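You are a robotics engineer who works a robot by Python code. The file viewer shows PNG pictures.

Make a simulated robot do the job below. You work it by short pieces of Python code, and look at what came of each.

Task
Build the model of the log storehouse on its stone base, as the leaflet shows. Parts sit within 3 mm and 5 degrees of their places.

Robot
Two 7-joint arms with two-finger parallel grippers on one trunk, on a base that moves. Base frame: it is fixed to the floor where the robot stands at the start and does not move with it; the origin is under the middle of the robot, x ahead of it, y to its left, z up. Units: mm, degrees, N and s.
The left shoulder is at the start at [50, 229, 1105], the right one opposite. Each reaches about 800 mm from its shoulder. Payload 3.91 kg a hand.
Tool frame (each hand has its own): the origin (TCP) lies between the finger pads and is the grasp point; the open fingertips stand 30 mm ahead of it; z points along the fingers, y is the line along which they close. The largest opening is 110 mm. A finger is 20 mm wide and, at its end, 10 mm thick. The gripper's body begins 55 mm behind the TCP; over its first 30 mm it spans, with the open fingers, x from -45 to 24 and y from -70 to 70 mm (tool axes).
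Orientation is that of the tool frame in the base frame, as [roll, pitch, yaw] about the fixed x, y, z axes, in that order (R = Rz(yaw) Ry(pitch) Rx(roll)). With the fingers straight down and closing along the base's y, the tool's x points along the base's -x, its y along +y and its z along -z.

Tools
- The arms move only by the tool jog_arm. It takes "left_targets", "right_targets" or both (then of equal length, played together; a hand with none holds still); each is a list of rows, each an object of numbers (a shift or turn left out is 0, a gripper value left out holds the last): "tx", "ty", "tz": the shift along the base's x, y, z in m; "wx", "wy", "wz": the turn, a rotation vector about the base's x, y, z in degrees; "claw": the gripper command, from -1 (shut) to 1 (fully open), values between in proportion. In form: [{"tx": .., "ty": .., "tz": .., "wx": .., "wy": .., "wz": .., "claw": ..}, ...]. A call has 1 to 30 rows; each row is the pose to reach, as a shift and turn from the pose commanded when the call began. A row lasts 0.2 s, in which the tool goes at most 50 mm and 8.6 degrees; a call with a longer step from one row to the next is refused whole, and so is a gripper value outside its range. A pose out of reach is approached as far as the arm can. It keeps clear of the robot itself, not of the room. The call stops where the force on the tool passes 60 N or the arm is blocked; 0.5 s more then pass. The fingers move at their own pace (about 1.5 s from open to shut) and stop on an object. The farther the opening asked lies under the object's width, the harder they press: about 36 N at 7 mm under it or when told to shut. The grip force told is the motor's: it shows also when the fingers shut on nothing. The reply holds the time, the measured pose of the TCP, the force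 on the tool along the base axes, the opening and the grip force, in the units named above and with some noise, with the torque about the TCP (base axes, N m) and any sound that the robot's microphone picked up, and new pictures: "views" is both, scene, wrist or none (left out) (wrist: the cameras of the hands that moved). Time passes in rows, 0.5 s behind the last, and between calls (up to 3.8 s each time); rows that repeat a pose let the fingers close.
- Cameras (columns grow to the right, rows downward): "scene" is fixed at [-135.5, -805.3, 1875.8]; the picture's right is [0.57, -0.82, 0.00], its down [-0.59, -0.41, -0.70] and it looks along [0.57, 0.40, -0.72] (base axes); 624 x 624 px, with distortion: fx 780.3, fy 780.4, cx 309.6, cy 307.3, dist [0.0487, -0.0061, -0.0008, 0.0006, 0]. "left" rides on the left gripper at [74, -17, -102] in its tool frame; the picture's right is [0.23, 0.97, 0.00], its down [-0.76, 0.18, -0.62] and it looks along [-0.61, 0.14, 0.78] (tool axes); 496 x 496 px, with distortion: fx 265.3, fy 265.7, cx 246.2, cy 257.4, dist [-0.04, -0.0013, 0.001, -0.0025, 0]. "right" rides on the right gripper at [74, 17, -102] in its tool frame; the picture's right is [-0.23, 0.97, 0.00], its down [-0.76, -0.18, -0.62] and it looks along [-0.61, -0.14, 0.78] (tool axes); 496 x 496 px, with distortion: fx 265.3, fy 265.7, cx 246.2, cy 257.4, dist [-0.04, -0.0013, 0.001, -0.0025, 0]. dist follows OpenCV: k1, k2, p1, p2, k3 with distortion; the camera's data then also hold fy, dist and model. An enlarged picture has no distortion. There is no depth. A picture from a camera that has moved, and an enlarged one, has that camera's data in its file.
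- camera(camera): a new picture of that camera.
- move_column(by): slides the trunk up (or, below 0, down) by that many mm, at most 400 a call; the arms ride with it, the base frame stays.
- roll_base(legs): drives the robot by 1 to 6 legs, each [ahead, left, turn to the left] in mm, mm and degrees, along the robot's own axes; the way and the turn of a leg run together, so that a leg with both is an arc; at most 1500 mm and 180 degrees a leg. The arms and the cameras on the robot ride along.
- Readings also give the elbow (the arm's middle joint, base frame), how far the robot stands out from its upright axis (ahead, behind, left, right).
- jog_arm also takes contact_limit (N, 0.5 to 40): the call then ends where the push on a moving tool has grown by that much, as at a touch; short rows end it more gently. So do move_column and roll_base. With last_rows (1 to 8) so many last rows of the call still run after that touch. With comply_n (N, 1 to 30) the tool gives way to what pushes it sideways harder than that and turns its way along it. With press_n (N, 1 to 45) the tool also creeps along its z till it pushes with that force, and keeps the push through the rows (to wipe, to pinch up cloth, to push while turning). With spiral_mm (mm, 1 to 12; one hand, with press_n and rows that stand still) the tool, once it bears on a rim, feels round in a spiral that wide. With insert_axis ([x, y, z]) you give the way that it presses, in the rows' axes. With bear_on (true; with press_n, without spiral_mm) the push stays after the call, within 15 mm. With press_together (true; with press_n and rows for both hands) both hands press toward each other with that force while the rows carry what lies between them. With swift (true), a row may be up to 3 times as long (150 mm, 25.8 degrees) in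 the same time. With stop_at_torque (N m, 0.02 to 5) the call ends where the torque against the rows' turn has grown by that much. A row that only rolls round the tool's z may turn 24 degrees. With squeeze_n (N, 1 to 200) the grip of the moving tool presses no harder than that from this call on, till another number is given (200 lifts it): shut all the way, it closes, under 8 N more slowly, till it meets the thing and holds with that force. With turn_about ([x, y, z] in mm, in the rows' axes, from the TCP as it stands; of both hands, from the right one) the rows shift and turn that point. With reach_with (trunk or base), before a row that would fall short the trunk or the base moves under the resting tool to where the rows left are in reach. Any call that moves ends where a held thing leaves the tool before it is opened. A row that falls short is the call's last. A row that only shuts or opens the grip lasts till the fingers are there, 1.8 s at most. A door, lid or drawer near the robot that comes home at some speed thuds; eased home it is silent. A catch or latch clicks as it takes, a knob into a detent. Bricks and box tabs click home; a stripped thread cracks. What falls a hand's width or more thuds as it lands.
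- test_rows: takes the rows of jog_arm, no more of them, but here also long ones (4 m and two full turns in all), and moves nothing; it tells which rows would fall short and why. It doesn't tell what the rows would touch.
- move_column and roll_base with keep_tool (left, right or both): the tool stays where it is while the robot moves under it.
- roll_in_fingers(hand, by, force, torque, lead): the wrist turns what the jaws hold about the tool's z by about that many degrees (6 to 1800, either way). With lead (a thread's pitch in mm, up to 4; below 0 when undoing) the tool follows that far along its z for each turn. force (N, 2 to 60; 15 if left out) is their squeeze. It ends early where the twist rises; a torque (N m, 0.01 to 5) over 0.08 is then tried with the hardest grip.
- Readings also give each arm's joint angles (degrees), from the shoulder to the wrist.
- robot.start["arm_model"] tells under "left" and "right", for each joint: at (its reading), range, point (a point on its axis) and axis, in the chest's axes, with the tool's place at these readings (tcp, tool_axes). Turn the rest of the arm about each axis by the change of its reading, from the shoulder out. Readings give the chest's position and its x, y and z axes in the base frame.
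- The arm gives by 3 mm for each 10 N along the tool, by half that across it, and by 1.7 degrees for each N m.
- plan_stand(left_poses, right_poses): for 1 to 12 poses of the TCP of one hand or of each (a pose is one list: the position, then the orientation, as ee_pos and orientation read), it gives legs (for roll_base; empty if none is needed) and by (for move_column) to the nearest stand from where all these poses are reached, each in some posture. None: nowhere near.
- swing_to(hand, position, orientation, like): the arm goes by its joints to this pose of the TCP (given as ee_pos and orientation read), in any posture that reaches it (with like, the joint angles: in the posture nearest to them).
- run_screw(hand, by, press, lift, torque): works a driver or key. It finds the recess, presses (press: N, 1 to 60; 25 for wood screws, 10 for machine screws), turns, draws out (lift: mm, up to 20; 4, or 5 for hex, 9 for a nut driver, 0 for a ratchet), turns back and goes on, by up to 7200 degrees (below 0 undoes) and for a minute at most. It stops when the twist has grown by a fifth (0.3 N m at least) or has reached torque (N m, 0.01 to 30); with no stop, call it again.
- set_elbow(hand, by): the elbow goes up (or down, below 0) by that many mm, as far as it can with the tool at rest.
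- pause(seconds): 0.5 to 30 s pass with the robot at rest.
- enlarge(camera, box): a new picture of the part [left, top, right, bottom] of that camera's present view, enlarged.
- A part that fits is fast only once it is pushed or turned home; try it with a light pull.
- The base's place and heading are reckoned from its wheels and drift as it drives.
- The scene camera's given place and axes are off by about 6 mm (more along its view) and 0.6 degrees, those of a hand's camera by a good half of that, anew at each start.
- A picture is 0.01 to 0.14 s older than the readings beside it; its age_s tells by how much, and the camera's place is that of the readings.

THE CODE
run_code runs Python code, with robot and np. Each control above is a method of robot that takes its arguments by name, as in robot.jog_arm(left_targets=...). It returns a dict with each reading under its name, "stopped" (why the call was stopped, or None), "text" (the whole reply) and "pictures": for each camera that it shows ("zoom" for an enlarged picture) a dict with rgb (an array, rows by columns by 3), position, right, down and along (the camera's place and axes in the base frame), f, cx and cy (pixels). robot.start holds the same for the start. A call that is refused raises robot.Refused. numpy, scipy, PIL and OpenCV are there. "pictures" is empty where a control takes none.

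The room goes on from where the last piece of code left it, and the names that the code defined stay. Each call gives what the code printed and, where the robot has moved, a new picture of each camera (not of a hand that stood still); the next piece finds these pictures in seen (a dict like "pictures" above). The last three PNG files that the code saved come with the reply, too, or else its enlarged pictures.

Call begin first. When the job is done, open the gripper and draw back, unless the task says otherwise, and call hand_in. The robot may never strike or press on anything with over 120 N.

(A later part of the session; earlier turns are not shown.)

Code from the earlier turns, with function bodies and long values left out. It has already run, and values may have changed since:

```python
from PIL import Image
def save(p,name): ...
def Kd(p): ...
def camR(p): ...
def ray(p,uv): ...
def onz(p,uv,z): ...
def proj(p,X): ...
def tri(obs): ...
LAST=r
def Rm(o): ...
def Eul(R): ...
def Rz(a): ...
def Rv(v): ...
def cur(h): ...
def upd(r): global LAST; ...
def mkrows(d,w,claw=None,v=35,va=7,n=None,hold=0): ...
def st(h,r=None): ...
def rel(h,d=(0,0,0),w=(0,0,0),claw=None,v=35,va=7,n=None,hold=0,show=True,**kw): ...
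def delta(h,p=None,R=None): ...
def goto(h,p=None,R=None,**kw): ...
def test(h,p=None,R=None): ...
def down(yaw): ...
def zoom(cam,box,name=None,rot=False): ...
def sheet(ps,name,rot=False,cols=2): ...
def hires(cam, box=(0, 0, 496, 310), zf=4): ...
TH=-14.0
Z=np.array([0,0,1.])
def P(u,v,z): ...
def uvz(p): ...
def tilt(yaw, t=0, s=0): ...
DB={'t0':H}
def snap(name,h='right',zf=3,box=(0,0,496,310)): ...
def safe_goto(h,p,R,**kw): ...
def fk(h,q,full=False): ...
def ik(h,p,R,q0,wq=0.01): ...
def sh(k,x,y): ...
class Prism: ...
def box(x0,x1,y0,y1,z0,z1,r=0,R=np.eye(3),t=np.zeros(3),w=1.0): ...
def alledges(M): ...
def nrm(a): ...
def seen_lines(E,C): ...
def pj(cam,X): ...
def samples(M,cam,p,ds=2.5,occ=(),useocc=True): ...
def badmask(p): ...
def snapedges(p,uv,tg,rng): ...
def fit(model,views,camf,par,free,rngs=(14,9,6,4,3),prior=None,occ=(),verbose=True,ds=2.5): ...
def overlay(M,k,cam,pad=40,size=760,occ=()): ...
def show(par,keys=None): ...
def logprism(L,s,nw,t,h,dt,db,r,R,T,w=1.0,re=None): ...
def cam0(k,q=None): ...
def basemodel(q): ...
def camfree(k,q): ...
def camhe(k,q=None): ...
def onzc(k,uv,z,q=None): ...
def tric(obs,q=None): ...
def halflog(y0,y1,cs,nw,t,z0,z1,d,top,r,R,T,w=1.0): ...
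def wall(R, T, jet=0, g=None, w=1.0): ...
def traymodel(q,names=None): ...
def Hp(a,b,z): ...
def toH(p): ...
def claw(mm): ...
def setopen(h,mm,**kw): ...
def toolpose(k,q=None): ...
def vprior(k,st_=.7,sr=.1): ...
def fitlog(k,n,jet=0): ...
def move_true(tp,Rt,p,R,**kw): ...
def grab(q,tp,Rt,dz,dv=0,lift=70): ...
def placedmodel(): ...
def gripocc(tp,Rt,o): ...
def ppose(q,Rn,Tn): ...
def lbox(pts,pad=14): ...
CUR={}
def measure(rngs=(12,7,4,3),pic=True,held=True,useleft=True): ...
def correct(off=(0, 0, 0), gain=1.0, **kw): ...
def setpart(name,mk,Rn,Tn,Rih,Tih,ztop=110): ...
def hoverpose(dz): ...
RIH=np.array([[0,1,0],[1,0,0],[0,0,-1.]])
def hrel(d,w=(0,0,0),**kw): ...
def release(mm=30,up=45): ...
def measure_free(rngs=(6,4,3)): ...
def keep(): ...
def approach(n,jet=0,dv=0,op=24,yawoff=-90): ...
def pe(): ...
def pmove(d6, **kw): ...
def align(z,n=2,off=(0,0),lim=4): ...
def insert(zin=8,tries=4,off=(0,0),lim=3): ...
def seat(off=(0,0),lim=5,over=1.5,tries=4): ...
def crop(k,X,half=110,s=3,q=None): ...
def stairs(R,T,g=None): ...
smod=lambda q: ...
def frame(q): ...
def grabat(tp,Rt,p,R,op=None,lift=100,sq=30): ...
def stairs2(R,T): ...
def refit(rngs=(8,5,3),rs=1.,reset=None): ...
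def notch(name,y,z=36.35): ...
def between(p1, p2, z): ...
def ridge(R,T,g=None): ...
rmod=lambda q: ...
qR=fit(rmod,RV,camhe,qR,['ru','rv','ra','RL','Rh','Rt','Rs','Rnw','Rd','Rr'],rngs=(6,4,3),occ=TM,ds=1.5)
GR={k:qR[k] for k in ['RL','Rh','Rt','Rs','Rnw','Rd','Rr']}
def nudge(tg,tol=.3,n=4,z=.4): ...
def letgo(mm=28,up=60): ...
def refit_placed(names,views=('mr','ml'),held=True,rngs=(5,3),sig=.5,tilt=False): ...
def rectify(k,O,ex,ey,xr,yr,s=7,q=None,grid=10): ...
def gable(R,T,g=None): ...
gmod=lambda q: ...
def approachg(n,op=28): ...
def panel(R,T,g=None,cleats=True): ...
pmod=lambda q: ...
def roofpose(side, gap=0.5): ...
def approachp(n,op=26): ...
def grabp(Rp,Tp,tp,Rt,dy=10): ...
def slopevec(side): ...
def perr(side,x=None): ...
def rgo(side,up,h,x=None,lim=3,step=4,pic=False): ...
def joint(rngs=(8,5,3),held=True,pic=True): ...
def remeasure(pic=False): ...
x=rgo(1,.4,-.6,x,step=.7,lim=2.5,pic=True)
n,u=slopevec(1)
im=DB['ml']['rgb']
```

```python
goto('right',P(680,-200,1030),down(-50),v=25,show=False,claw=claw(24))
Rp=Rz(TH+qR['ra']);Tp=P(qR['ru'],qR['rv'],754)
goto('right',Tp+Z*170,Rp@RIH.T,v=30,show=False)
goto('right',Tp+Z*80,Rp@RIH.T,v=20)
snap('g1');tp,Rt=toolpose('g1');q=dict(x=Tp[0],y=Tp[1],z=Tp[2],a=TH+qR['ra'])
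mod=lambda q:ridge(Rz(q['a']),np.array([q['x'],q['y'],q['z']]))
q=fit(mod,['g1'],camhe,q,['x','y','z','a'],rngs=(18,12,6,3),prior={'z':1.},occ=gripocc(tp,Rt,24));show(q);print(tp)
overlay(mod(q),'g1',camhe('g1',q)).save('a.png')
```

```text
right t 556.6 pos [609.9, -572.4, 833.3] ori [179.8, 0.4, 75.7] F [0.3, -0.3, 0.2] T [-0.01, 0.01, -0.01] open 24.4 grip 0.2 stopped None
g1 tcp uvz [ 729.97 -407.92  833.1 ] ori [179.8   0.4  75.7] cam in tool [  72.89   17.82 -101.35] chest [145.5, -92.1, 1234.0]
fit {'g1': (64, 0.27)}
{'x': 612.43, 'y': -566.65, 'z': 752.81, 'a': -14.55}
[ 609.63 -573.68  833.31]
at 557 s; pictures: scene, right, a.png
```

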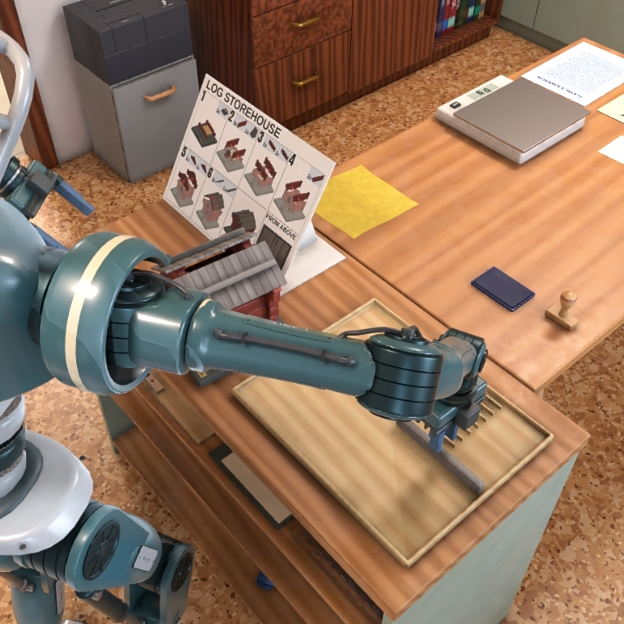

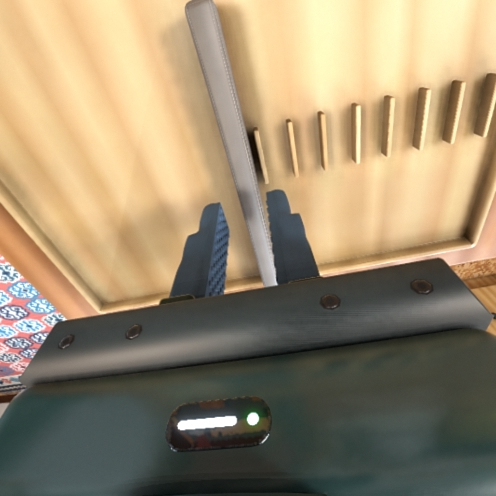

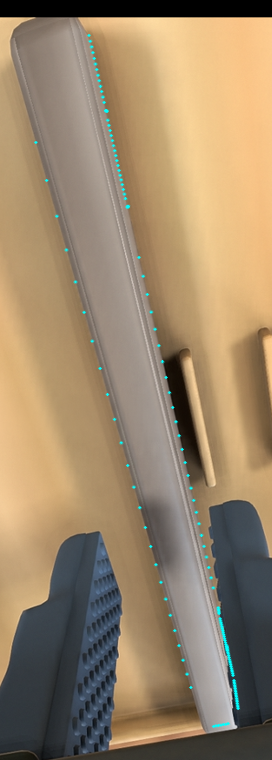

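```python
import inspect
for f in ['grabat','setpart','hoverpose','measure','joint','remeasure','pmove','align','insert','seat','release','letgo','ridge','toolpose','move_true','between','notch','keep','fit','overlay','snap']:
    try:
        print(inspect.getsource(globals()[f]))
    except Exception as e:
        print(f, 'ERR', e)
print(q, qR, tp, Rt, RIH, GR)
st()
```

```text
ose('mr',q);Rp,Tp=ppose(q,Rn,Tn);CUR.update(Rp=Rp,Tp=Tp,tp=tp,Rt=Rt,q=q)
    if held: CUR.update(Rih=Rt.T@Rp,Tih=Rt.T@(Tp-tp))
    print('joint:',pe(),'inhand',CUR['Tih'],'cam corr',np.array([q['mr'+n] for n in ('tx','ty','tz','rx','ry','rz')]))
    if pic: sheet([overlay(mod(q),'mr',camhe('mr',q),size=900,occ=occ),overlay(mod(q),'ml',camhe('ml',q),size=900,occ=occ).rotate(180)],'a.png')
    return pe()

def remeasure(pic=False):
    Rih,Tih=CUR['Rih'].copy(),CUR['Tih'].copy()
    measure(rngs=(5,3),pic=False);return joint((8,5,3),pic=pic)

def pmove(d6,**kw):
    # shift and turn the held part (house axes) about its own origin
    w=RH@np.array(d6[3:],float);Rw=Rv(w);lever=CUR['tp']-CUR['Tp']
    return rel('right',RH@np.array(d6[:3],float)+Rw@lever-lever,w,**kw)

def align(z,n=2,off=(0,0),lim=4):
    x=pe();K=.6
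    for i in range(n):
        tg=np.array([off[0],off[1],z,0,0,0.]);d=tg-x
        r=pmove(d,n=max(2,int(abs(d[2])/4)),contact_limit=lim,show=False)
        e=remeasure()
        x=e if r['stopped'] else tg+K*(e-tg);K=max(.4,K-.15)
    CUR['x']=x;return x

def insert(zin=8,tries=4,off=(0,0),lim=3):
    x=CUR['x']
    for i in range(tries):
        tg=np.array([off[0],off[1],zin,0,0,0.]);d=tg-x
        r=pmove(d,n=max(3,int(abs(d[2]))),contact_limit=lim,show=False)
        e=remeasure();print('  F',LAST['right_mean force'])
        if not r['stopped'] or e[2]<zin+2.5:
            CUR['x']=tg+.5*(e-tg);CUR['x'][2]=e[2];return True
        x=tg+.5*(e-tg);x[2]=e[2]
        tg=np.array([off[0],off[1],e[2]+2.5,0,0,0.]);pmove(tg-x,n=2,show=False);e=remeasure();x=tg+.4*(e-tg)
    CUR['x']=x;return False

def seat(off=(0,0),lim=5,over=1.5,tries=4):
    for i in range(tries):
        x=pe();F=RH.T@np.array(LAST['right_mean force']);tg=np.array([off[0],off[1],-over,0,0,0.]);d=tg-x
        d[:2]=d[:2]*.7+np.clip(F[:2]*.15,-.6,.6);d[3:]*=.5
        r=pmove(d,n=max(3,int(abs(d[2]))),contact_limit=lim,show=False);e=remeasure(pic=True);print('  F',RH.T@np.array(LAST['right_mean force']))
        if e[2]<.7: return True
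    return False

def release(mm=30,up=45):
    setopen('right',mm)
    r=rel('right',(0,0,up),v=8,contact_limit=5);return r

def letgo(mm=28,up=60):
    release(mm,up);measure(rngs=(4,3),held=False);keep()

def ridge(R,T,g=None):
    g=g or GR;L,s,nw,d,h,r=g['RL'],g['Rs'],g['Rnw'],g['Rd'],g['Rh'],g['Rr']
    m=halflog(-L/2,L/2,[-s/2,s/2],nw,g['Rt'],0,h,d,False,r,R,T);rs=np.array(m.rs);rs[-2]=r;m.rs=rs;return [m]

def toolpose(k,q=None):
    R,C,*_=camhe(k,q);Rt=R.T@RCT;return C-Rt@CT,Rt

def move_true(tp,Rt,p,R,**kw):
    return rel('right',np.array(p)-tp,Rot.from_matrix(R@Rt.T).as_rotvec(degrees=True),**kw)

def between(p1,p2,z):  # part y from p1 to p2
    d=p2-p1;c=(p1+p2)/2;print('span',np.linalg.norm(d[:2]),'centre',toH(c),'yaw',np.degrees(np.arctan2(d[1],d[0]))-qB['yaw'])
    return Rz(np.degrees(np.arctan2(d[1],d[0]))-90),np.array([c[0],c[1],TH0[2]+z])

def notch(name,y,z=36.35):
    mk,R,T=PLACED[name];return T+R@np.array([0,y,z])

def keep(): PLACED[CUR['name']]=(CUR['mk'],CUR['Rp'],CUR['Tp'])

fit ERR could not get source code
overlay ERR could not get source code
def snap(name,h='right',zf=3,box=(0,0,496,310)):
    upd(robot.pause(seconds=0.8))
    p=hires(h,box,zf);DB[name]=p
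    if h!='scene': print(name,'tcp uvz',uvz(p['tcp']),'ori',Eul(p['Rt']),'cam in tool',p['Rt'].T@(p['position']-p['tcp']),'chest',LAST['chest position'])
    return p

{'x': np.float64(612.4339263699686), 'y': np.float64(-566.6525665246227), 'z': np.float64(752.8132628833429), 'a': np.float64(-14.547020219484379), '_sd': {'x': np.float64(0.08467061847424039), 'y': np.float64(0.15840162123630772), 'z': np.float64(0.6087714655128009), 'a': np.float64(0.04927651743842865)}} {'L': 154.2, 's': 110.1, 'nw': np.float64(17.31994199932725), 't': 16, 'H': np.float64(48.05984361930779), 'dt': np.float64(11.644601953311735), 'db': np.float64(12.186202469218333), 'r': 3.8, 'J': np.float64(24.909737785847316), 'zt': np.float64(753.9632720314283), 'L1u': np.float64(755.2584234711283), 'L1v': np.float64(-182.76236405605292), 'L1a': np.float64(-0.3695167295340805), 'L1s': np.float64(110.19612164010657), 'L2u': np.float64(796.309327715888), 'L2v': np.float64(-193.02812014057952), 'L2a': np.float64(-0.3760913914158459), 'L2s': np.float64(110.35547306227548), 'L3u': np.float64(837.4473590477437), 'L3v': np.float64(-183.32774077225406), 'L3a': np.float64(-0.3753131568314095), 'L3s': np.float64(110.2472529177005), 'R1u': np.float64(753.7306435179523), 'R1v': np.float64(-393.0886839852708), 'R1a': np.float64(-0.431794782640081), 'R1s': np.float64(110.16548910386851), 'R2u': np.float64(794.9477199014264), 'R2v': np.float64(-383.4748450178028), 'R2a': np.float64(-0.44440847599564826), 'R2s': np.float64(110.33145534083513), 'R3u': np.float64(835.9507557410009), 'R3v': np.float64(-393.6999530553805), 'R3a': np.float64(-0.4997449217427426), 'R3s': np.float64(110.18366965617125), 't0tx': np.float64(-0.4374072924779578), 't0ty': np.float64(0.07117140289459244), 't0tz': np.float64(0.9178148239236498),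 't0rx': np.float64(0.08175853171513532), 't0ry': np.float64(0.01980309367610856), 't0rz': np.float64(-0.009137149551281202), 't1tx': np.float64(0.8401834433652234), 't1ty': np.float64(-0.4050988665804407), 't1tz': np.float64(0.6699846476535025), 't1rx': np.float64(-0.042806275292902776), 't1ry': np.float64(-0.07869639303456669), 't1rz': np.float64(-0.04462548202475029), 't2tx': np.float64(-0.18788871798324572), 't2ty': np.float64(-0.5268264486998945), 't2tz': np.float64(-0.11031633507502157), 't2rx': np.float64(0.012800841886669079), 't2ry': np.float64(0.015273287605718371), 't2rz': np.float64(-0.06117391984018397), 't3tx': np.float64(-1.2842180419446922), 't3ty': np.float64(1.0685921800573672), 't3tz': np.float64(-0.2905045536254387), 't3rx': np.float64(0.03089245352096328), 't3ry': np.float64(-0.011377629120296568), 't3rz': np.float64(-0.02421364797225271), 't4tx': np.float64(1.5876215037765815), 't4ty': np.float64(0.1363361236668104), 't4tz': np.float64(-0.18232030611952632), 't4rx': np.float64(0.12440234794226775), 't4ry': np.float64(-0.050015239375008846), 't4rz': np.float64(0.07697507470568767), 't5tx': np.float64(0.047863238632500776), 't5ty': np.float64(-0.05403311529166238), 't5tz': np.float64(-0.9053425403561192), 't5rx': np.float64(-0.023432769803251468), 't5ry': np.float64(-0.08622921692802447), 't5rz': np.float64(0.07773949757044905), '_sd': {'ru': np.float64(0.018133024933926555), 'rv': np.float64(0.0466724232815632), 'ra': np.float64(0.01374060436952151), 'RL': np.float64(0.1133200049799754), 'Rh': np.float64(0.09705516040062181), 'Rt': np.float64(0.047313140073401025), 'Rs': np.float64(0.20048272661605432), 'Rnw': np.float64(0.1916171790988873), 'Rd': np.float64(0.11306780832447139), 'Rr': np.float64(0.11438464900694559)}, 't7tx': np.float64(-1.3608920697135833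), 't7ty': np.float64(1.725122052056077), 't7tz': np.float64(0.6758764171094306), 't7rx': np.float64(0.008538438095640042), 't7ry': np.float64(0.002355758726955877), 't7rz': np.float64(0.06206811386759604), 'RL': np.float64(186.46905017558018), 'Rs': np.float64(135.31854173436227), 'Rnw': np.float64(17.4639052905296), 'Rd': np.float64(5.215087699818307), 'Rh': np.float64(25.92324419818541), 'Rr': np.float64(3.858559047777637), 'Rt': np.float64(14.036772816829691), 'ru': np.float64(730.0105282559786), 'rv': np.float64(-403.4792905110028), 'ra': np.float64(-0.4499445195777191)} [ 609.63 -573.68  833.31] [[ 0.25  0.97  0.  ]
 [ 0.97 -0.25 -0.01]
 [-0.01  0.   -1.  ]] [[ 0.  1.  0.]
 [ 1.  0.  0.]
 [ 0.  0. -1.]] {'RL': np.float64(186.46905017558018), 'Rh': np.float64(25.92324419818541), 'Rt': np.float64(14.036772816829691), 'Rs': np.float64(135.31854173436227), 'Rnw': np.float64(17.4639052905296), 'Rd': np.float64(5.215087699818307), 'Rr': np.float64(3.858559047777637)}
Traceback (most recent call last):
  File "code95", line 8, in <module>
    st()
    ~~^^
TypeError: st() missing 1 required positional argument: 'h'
at 557 s; pictures: none, as the robot has not moved
```

```python
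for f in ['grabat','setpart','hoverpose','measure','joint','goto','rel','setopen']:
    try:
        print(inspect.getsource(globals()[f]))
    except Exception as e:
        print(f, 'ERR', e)
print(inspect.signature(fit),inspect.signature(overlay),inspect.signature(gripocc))
print(P(qR['ru'],qR['rv'],754))
```

```text
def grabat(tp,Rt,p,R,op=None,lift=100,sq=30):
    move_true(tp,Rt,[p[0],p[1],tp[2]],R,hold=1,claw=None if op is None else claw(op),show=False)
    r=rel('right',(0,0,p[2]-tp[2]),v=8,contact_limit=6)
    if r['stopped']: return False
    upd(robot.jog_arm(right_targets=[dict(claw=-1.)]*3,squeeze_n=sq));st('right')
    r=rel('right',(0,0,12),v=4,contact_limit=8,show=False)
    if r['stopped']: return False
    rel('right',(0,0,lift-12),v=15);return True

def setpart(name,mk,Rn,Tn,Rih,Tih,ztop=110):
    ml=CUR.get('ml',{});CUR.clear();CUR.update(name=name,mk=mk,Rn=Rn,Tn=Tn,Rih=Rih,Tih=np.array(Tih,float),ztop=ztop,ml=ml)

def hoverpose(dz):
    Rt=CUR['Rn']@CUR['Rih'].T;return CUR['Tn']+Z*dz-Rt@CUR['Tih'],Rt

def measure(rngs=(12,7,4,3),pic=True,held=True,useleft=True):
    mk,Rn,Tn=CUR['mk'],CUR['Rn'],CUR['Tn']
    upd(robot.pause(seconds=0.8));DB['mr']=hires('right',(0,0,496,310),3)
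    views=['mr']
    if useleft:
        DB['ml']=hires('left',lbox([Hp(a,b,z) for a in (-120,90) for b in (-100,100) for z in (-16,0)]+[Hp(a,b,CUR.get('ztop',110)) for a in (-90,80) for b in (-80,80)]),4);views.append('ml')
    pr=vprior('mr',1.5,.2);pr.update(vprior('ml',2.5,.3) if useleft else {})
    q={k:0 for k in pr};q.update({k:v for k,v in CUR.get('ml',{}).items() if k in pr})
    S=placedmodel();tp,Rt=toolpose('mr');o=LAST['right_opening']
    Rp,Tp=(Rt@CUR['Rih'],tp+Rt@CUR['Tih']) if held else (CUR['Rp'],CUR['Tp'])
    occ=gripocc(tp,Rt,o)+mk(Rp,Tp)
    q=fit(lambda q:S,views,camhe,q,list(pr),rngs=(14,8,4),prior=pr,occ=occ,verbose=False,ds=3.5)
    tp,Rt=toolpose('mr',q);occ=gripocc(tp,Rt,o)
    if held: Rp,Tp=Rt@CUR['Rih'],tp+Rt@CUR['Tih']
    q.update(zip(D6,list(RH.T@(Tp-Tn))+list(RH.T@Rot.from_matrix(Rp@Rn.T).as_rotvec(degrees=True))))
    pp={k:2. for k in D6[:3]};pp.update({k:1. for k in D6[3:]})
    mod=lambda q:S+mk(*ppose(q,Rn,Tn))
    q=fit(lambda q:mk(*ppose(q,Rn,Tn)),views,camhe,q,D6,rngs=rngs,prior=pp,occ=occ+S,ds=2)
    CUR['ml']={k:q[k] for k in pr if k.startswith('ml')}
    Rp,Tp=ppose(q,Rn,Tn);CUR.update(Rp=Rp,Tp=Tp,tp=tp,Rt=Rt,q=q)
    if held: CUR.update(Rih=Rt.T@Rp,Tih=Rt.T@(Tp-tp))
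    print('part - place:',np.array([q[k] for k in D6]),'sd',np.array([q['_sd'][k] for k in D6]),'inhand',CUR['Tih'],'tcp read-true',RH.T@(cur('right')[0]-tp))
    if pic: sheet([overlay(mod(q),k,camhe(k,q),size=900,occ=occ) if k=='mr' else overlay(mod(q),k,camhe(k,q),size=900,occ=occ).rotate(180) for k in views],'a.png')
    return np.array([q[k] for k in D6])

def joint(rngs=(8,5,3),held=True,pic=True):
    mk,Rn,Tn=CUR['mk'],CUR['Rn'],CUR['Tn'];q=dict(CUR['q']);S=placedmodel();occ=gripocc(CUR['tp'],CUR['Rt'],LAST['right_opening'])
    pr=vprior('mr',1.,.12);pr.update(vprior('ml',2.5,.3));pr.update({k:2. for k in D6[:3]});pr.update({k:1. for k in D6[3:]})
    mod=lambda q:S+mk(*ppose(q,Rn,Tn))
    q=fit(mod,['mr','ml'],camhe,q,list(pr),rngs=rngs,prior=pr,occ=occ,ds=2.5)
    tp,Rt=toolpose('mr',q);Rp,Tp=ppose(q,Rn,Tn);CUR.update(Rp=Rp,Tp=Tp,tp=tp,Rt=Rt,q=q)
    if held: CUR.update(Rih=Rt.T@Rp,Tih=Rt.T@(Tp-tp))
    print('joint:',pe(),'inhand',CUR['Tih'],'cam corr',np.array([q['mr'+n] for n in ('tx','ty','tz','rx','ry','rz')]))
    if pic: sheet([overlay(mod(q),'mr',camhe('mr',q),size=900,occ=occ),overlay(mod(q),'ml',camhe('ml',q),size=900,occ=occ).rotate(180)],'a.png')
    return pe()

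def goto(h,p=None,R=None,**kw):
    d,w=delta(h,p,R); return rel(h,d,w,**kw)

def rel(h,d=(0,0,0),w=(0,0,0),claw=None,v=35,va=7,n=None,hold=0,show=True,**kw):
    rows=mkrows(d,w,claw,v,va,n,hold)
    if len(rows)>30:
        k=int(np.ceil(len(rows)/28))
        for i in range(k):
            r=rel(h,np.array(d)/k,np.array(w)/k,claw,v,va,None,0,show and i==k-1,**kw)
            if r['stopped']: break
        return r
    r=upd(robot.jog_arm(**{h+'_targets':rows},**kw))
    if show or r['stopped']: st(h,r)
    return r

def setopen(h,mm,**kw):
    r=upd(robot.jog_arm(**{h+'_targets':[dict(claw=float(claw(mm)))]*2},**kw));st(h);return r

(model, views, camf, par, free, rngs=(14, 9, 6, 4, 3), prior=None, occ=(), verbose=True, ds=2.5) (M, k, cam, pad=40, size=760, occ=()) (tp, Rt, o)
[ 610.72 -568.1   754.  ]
at 557 s; pictures: none, as the robot has not moved
```

```python
Tp=np.array([q['x'],q['y'],q['z']]);Rp=Rz(q['a'])
T2=P(qR['ru'],qR['rv'],754);R2=Rz(TH+qR['ra'])
print(Tp,T2,Rp.T@(Tp-T2))
im=overlay(ridge(Rp,Tp),'g1',camhe('g1'),size=1400)
im.save('a.png')
```

```text
[ 612.43 -566.65  752.81] [ 610.72 -568.1   754.  ] [ 1.3   1.83 -1.19]
at 557 s; pictures: a.png
```

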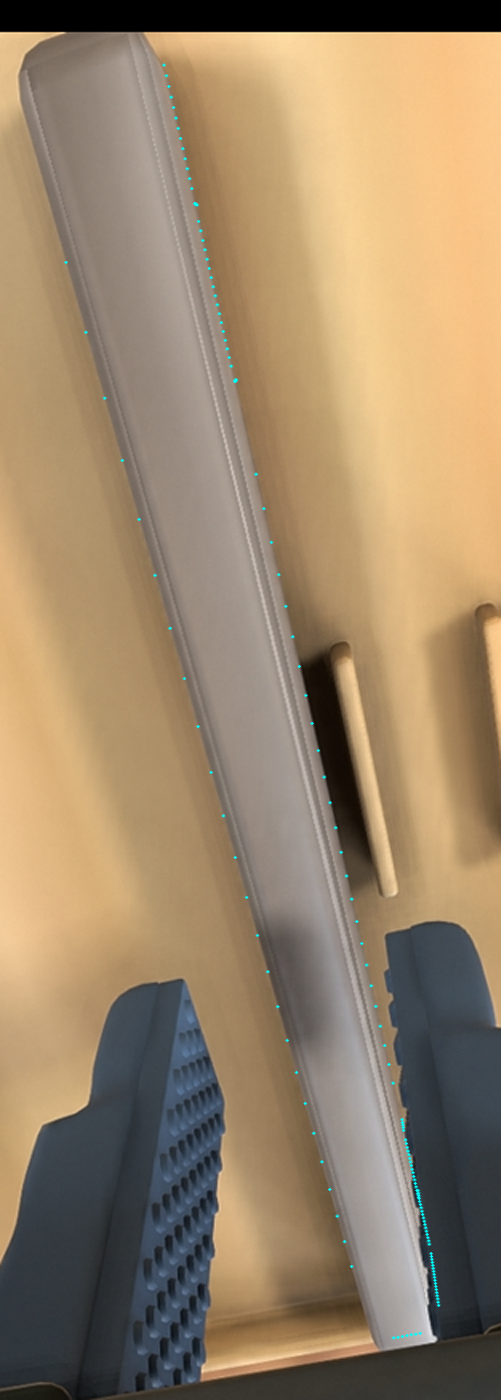

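```python
q2=fit(lambda q:ridge(Rz(q['a']),np.array([q['x'],q['y'],q['z']])),['g1'],camhe,dict(x=611.5,y=-567.4,z=753.6,a=-14.5),['x','y','a'],rngs=(8,5,3),occ=gripocc(tp,Rt,24),ds=2)
print(q2)
Tp=np.array([q2['x'],q2['y'],753.6]);Rp=Rz(q2['a'])
Tp=Tp+Rp@np.array([0,0.5*(Rp.T@(T2-Tp))[1],0])
print(Tp, Rp.T@(Tp-T2))
ok=grabat(tp,Rt,Tp+Rp@np.array([0,10,47.0]),Rp@RIH.T,lift=60,sq=30)
print(ok,LAST['right_opening'])
snap('g2');Image.fromarray(DB['g2']['rgb']).save('a.png')
```

```text
fit {'g1': (68, 0.35)}
{'x': np.float64(612.2583069876408), 'y': np.float64(-567.6556148053313), 'z': 753.6, 'a': np.float64(-14.511942518324908), '_sd': {'x': np.float64(0.06557951657092598), 'y': np.float64(0.19910555461084448), 'a': np.float64(0.04472625831463798)}}
[ 612.16 -568.05  753.6 ] [ 1.38  0.41 -0.4 ]
right t 559.8 pos [616.3, -555.7, 800.7] ori [-179.7, 0.0, 75.5] F [0.5, 0.0, -0.4] T [-0.02, 0.01, 0.01] open 24.4 grip 0.2 stopped None
right t 561.1 pos [616.2, -555.7, 800.6] ori [-179.7, 0.0, 75.5] F [0.0, -0.3, 0.1] T [-0.03, 0.05, 0.01] open 12.6 grip 27.6 stopped None
right t 563.4 pos [616.6, -554.8, 862.5] ori [-179.7, 0.0, 75.5] F [1.4, 0.0, -0.4] T [-0.03, -0.01, 0.0] open 12.6 grip 28.6 stopped None
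True 12.6
g2 tcp uvz [ 732.7 -389.1  862.1] ori [-179.7    0.    75.5] cam in tool [ 74.38  16.29 -99.89] chest [145.5, -92.1, 1234.0]
at 564 s; pictures: scene, right, a.png
```

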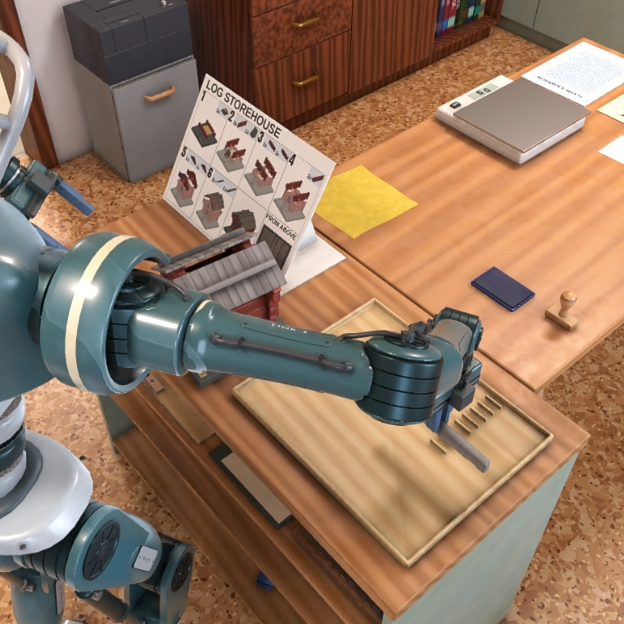

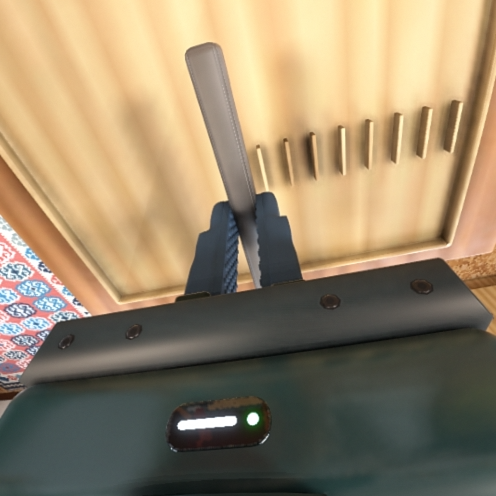

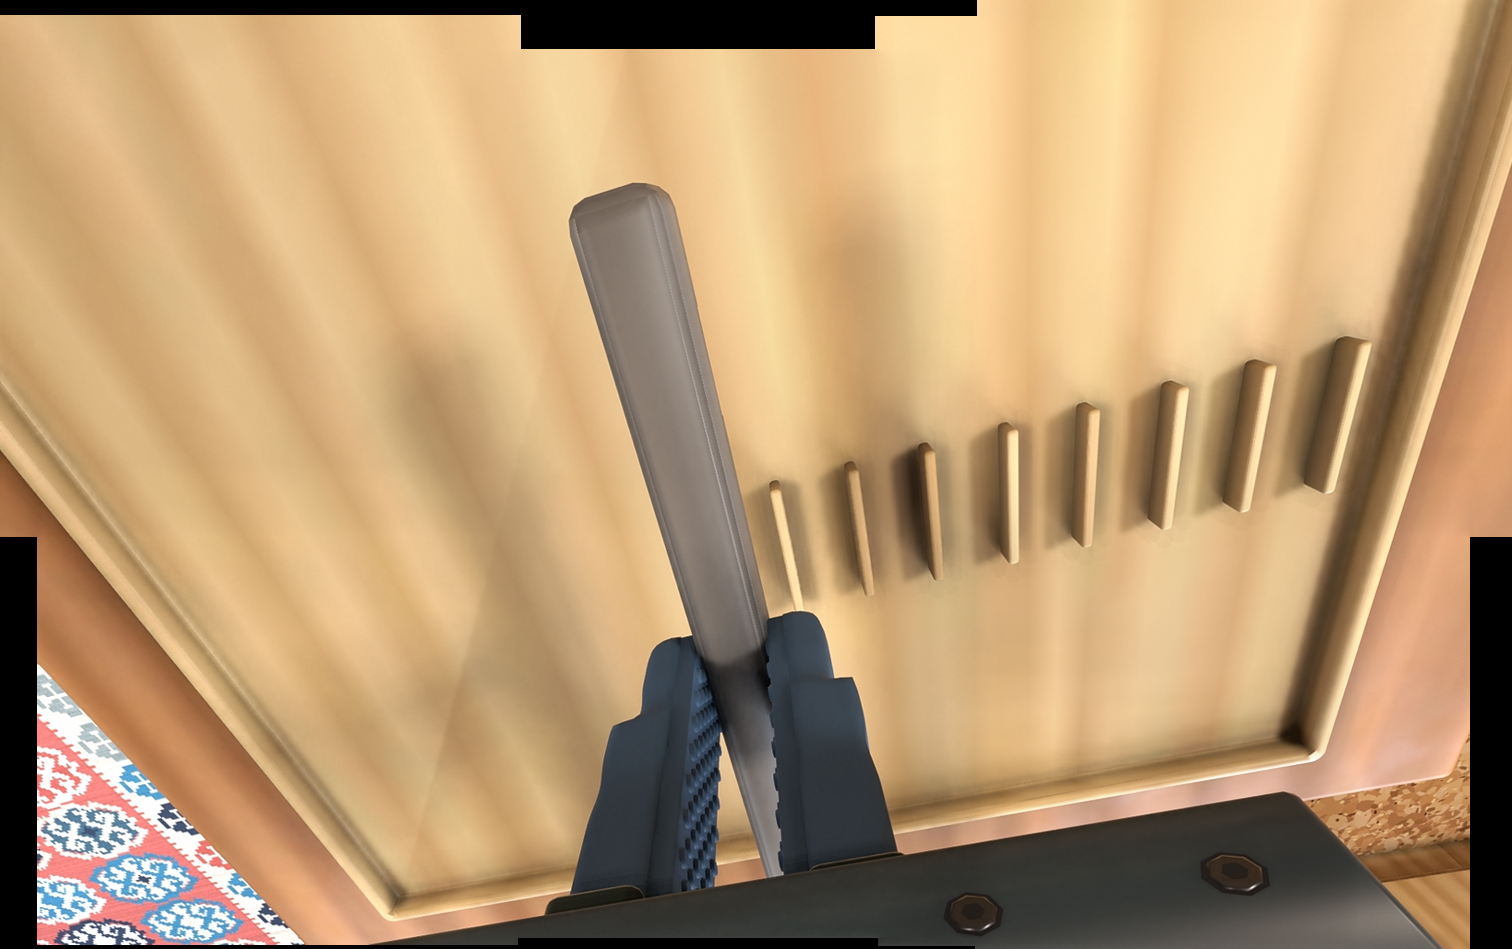

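```python
Rn,Tn=between(notch('BG',0,70.25),notch('FG',0,70.25),162.85)
print(Eul(Rn),toH(Tn))
setpart('RB',lambda R,T:ridge(R,T),Rn,Tn,RIH,(-10,0,47.0),ztop=230)
p,R=hoverpose(55);print(p,Eul(R),Eul(down(-20.66)))
c=cur('right')[0]
rel('right',(0,0,1035-c[2]),v=20)
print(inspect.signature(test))
print(test('right',p,R))
```

```text
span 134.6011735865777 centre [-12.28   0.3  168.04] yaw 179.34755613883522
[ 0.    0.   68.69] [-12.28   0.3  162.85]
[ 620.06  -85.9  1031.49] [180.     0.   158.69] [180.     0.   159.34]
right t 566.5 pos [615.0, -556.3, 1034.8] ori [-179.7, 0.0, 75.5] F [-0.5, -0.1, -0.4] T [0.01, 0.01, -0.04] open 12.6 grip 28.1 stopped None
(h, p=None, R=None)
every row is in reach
at 567 s; pictures: scene, right
```

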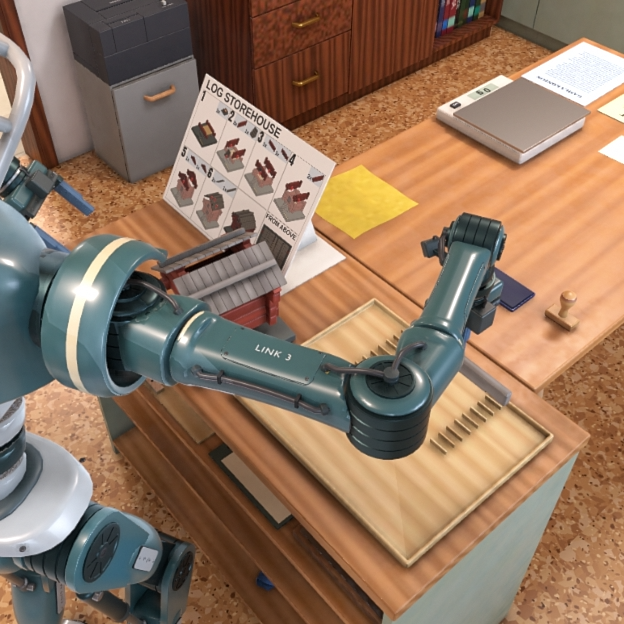

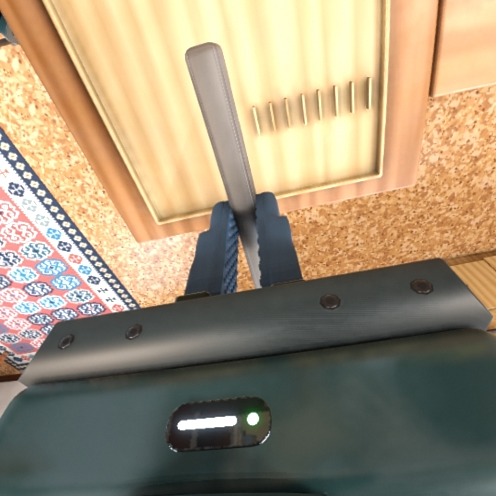

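```python
h=toH(p);w1=Hp(h[0],-280,h[2]+3)
print(test('right',w1,R))
goto('right',w1,R,v=25,va=5)
goto('right',p,R,v=20,hold=1)
p2,R=hoverpose(35);goto('right',p2,R,v=8,contact_limit=4)
e=measure();e=joint()
```

```text
every row is in reach
right t 570.2 pos [520.9, -345.3, 1033.8] ori [180.0, 0.0, 158.6] F [0.2, -0.5, -0.7] T [-0.01, 0.0, 0.0] open 12.6 grip 28.7 stopped None
right t 573.6 pos [621.8, -87.6, 1034.1] ori [179.5, 0.1, 159.0] F [0.7, -0.1, 0.2] T [0.02, 0.0, -0.01] open 12.6 grip 27.7 stopped None
right t 574.9 pos [618.5, -85.1, 1010.9] ori [-180.0, -0.1, 158.4] F [-0.4, -0.3, -0.4] T [0.0, 0.01, -0.03] open 12.6 grip 28.3 stopped None
fit {'mr': (44, 0.17), 'ml': (106, 0.29)}
part - place: [ 0.05 -0.47 35.98 -0.27  0.32 -0.55] sd [0.07 0.08 0.05 0.26 0.05 0.05] inhand [-11.67   0.12  45.25] tcp read-true [-0.25  0.7   0.44]
fit {'mr': (388, 0.39), 'ml': (1113, 0.29)}
joint: [ 0.07 -0.44 35.99 -0.36  0.31 -0.59] inhand [-11.69   0.09  45.21] cam corr [ 0.03  0.38 -0.24  0.07  0.1  -0.01]
at 576 s; pictures: scene, right, a.png
```

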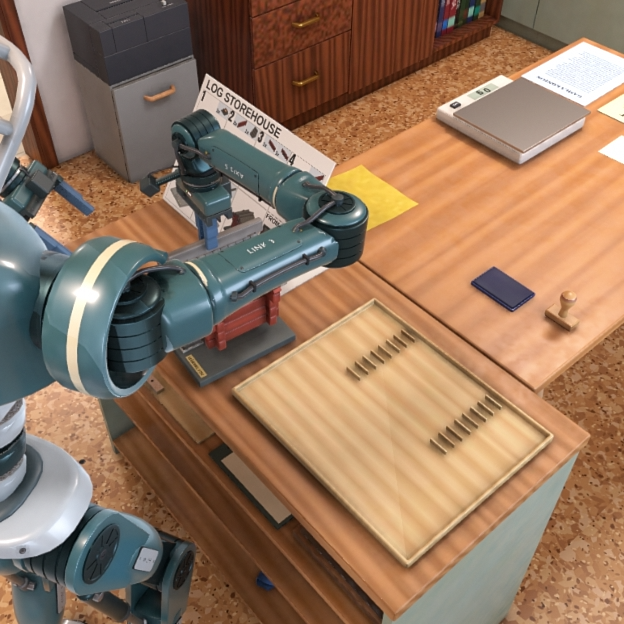

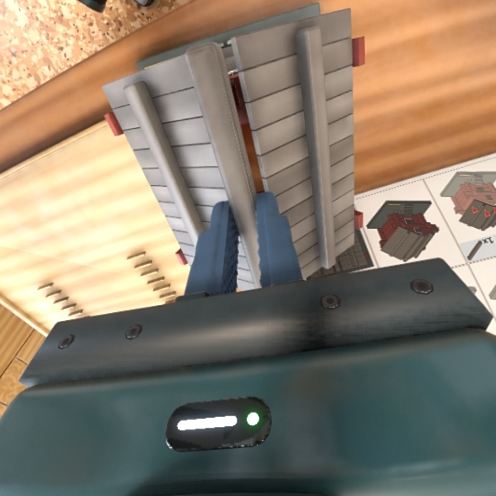

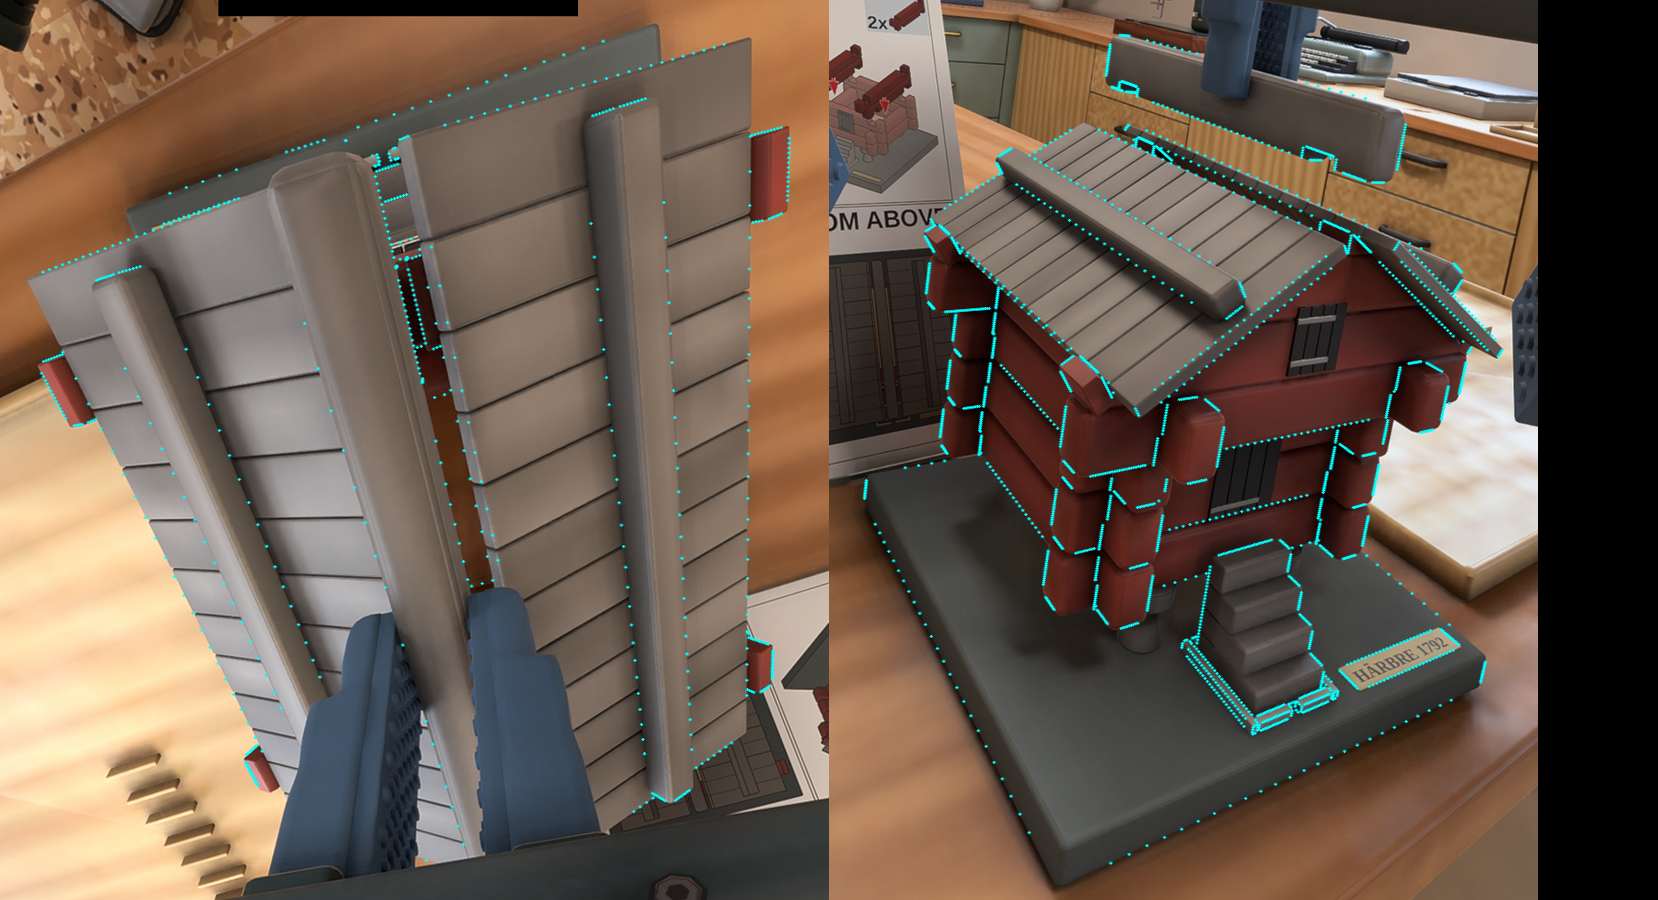

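```python
x=align(18,n=2,lim=3);print(x)
x=remeasure(pic=True)
```

```text
fit {'mr': (42, 0.18), 'ml': (102, 0.28)}
part - place: [ 1.67  0.27 15.46  0.33  0.04 -0.2 ] sd [0.13 0.08 0.06 0.23 0.05 0.05] inhand [-12.54   0.01  45.54] tcp read-true [-0.14 -0.07  0.44]
fit {'mr': (366, 0.29), 'ml': (1038, 0.32)}
joint: [ 2.03  0.25 15.41  0.41  0.03 -0.19] inhand [-12.91   0.    45.6 ] cam corr [ 0.87  0.71 -0.53 -0.05  0.02 -0.05]
fit {'mr': (44, 0.24), 'ml': (105, 0.35)}
part - place: [ 0.96 -0.48 17.62 -0.06 -0.07  0.11] sd [0.08 0.08 0.06 0.23 0.05 0.06] inhand [-12.95  -0.01  45.59] tcp read-true [-1.17 -0.88  0.05]
fit {'mr': (396, 0.26), 'ml': (1057, 0.32)}
joint: [ 0.95 -0.49 17.59 -0.04 -0.07  0.11] inhand [-12.96  -0.    45.61] cam corr [ 0.55  0.21  1.03 -0.04  0.02  0.04]
[ 0.43 -0.22 17.81 -0.02 -0.03  0.05]
fit {'mr': (44, 0.22), 'ml': (105, 0.36)}
part - place: [ 1.01 -0.48 17.65 -0.05 -0.08  0.1 ] sd [0.08 0.08 0.06 0.23 0.05 0.06] inhand [-12.95  -0.01  45.6 ] tcp read-true [-1.22 -0.89  0.11]
fit {'mr': (396, 0.25), 'ml': (1051, 0.31)}
joint: [ 1.01 -0.49 17.62 -0.03 -0.08  0.1 ] inhand [-12.96  -0.    45.62] cam corr [ 0.58  0.2   1.07 -0.04  0.02  0.04]
at 580 s; pictures: scene, right, a.png
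```

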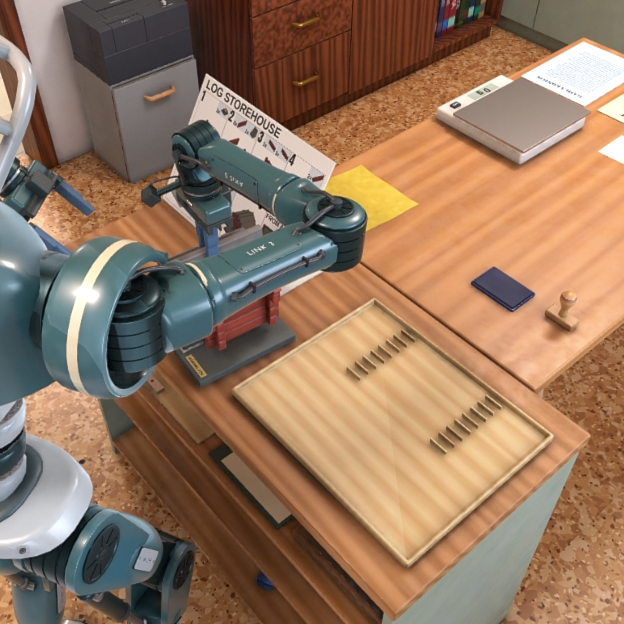

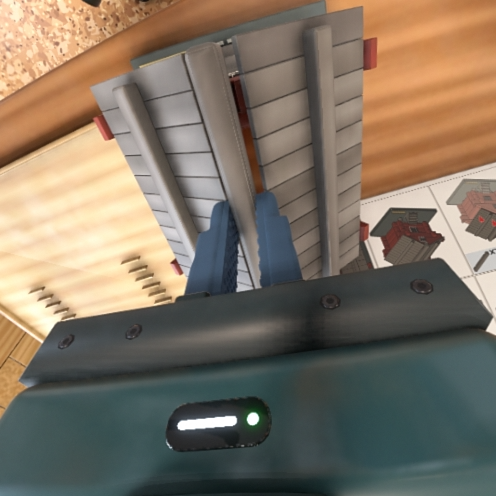

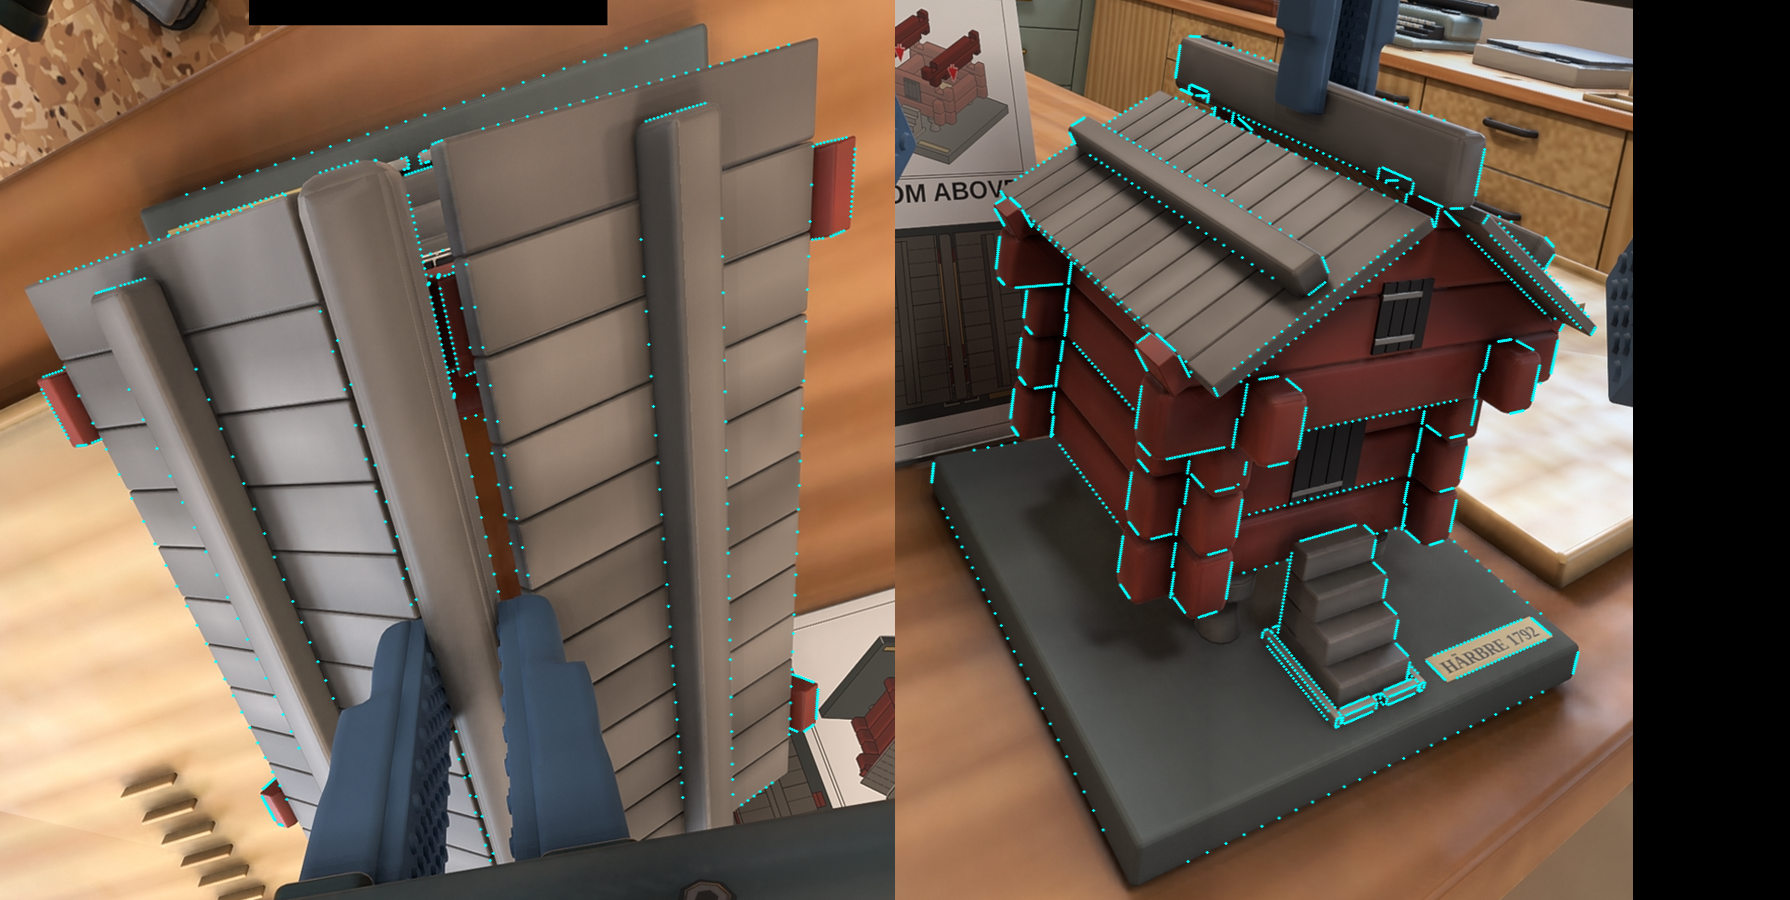

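```python
CUR['x']=np.array([0.8,-0.4,17.7,0,0,0.05])
print(insert(zin=8,tries=2,lim=2.5),CUR['x'])
x=remeasure(pic=True)
```

```text
fit {'mr': (43, 0.19), 'ml': (39, 0.15)}
part - place: [-0.26 -0.03  8.1   0.02 -0.06  0.13] sd [0.08 0.09 0.09 0.24 0.07 0.06] inhand [-12.94  -0.    45.74] tcp read-true [0.31 0.82 0.01]
fit {'mr': (373, 0.25), 'ml': (973, 0.3)}
joint: [-0.27 -0.02  8.1   0.01 -0.06  0.13] inhand [-12.93   0.    45.72] cam corr [ 0.57 -0.26  1.05 -0.06  0.03  0.12]
  F [0.28, 0.15, -0.11]
True [-0.14 -0.01  8.1   0.01 -0.03  0.07]
fit {'mr': (45, 0.19), 'ml': (39, 0.17)}
part - place: [-0.22 -0.06  8.13  0.03 -0.06  0.13] sd [0.08 0.09 0.09 0.24 0.07 0.06] inhand [-12.93  -0.    45.74] tcp read-true [ 0.36  0.89 -0.01]
fit {'mr': (376, 0.25), 'ml': (973, 0.31)}
joint: [-0.24 -0.03  8.13  0.01 -0.06  0.12] inhand [-12.92   0.    45.71] cam corr [ 0.6  -0.17  1.06 -0.06  0.03  0.12]
at 584 s; pictures: scene, right, a.png
```

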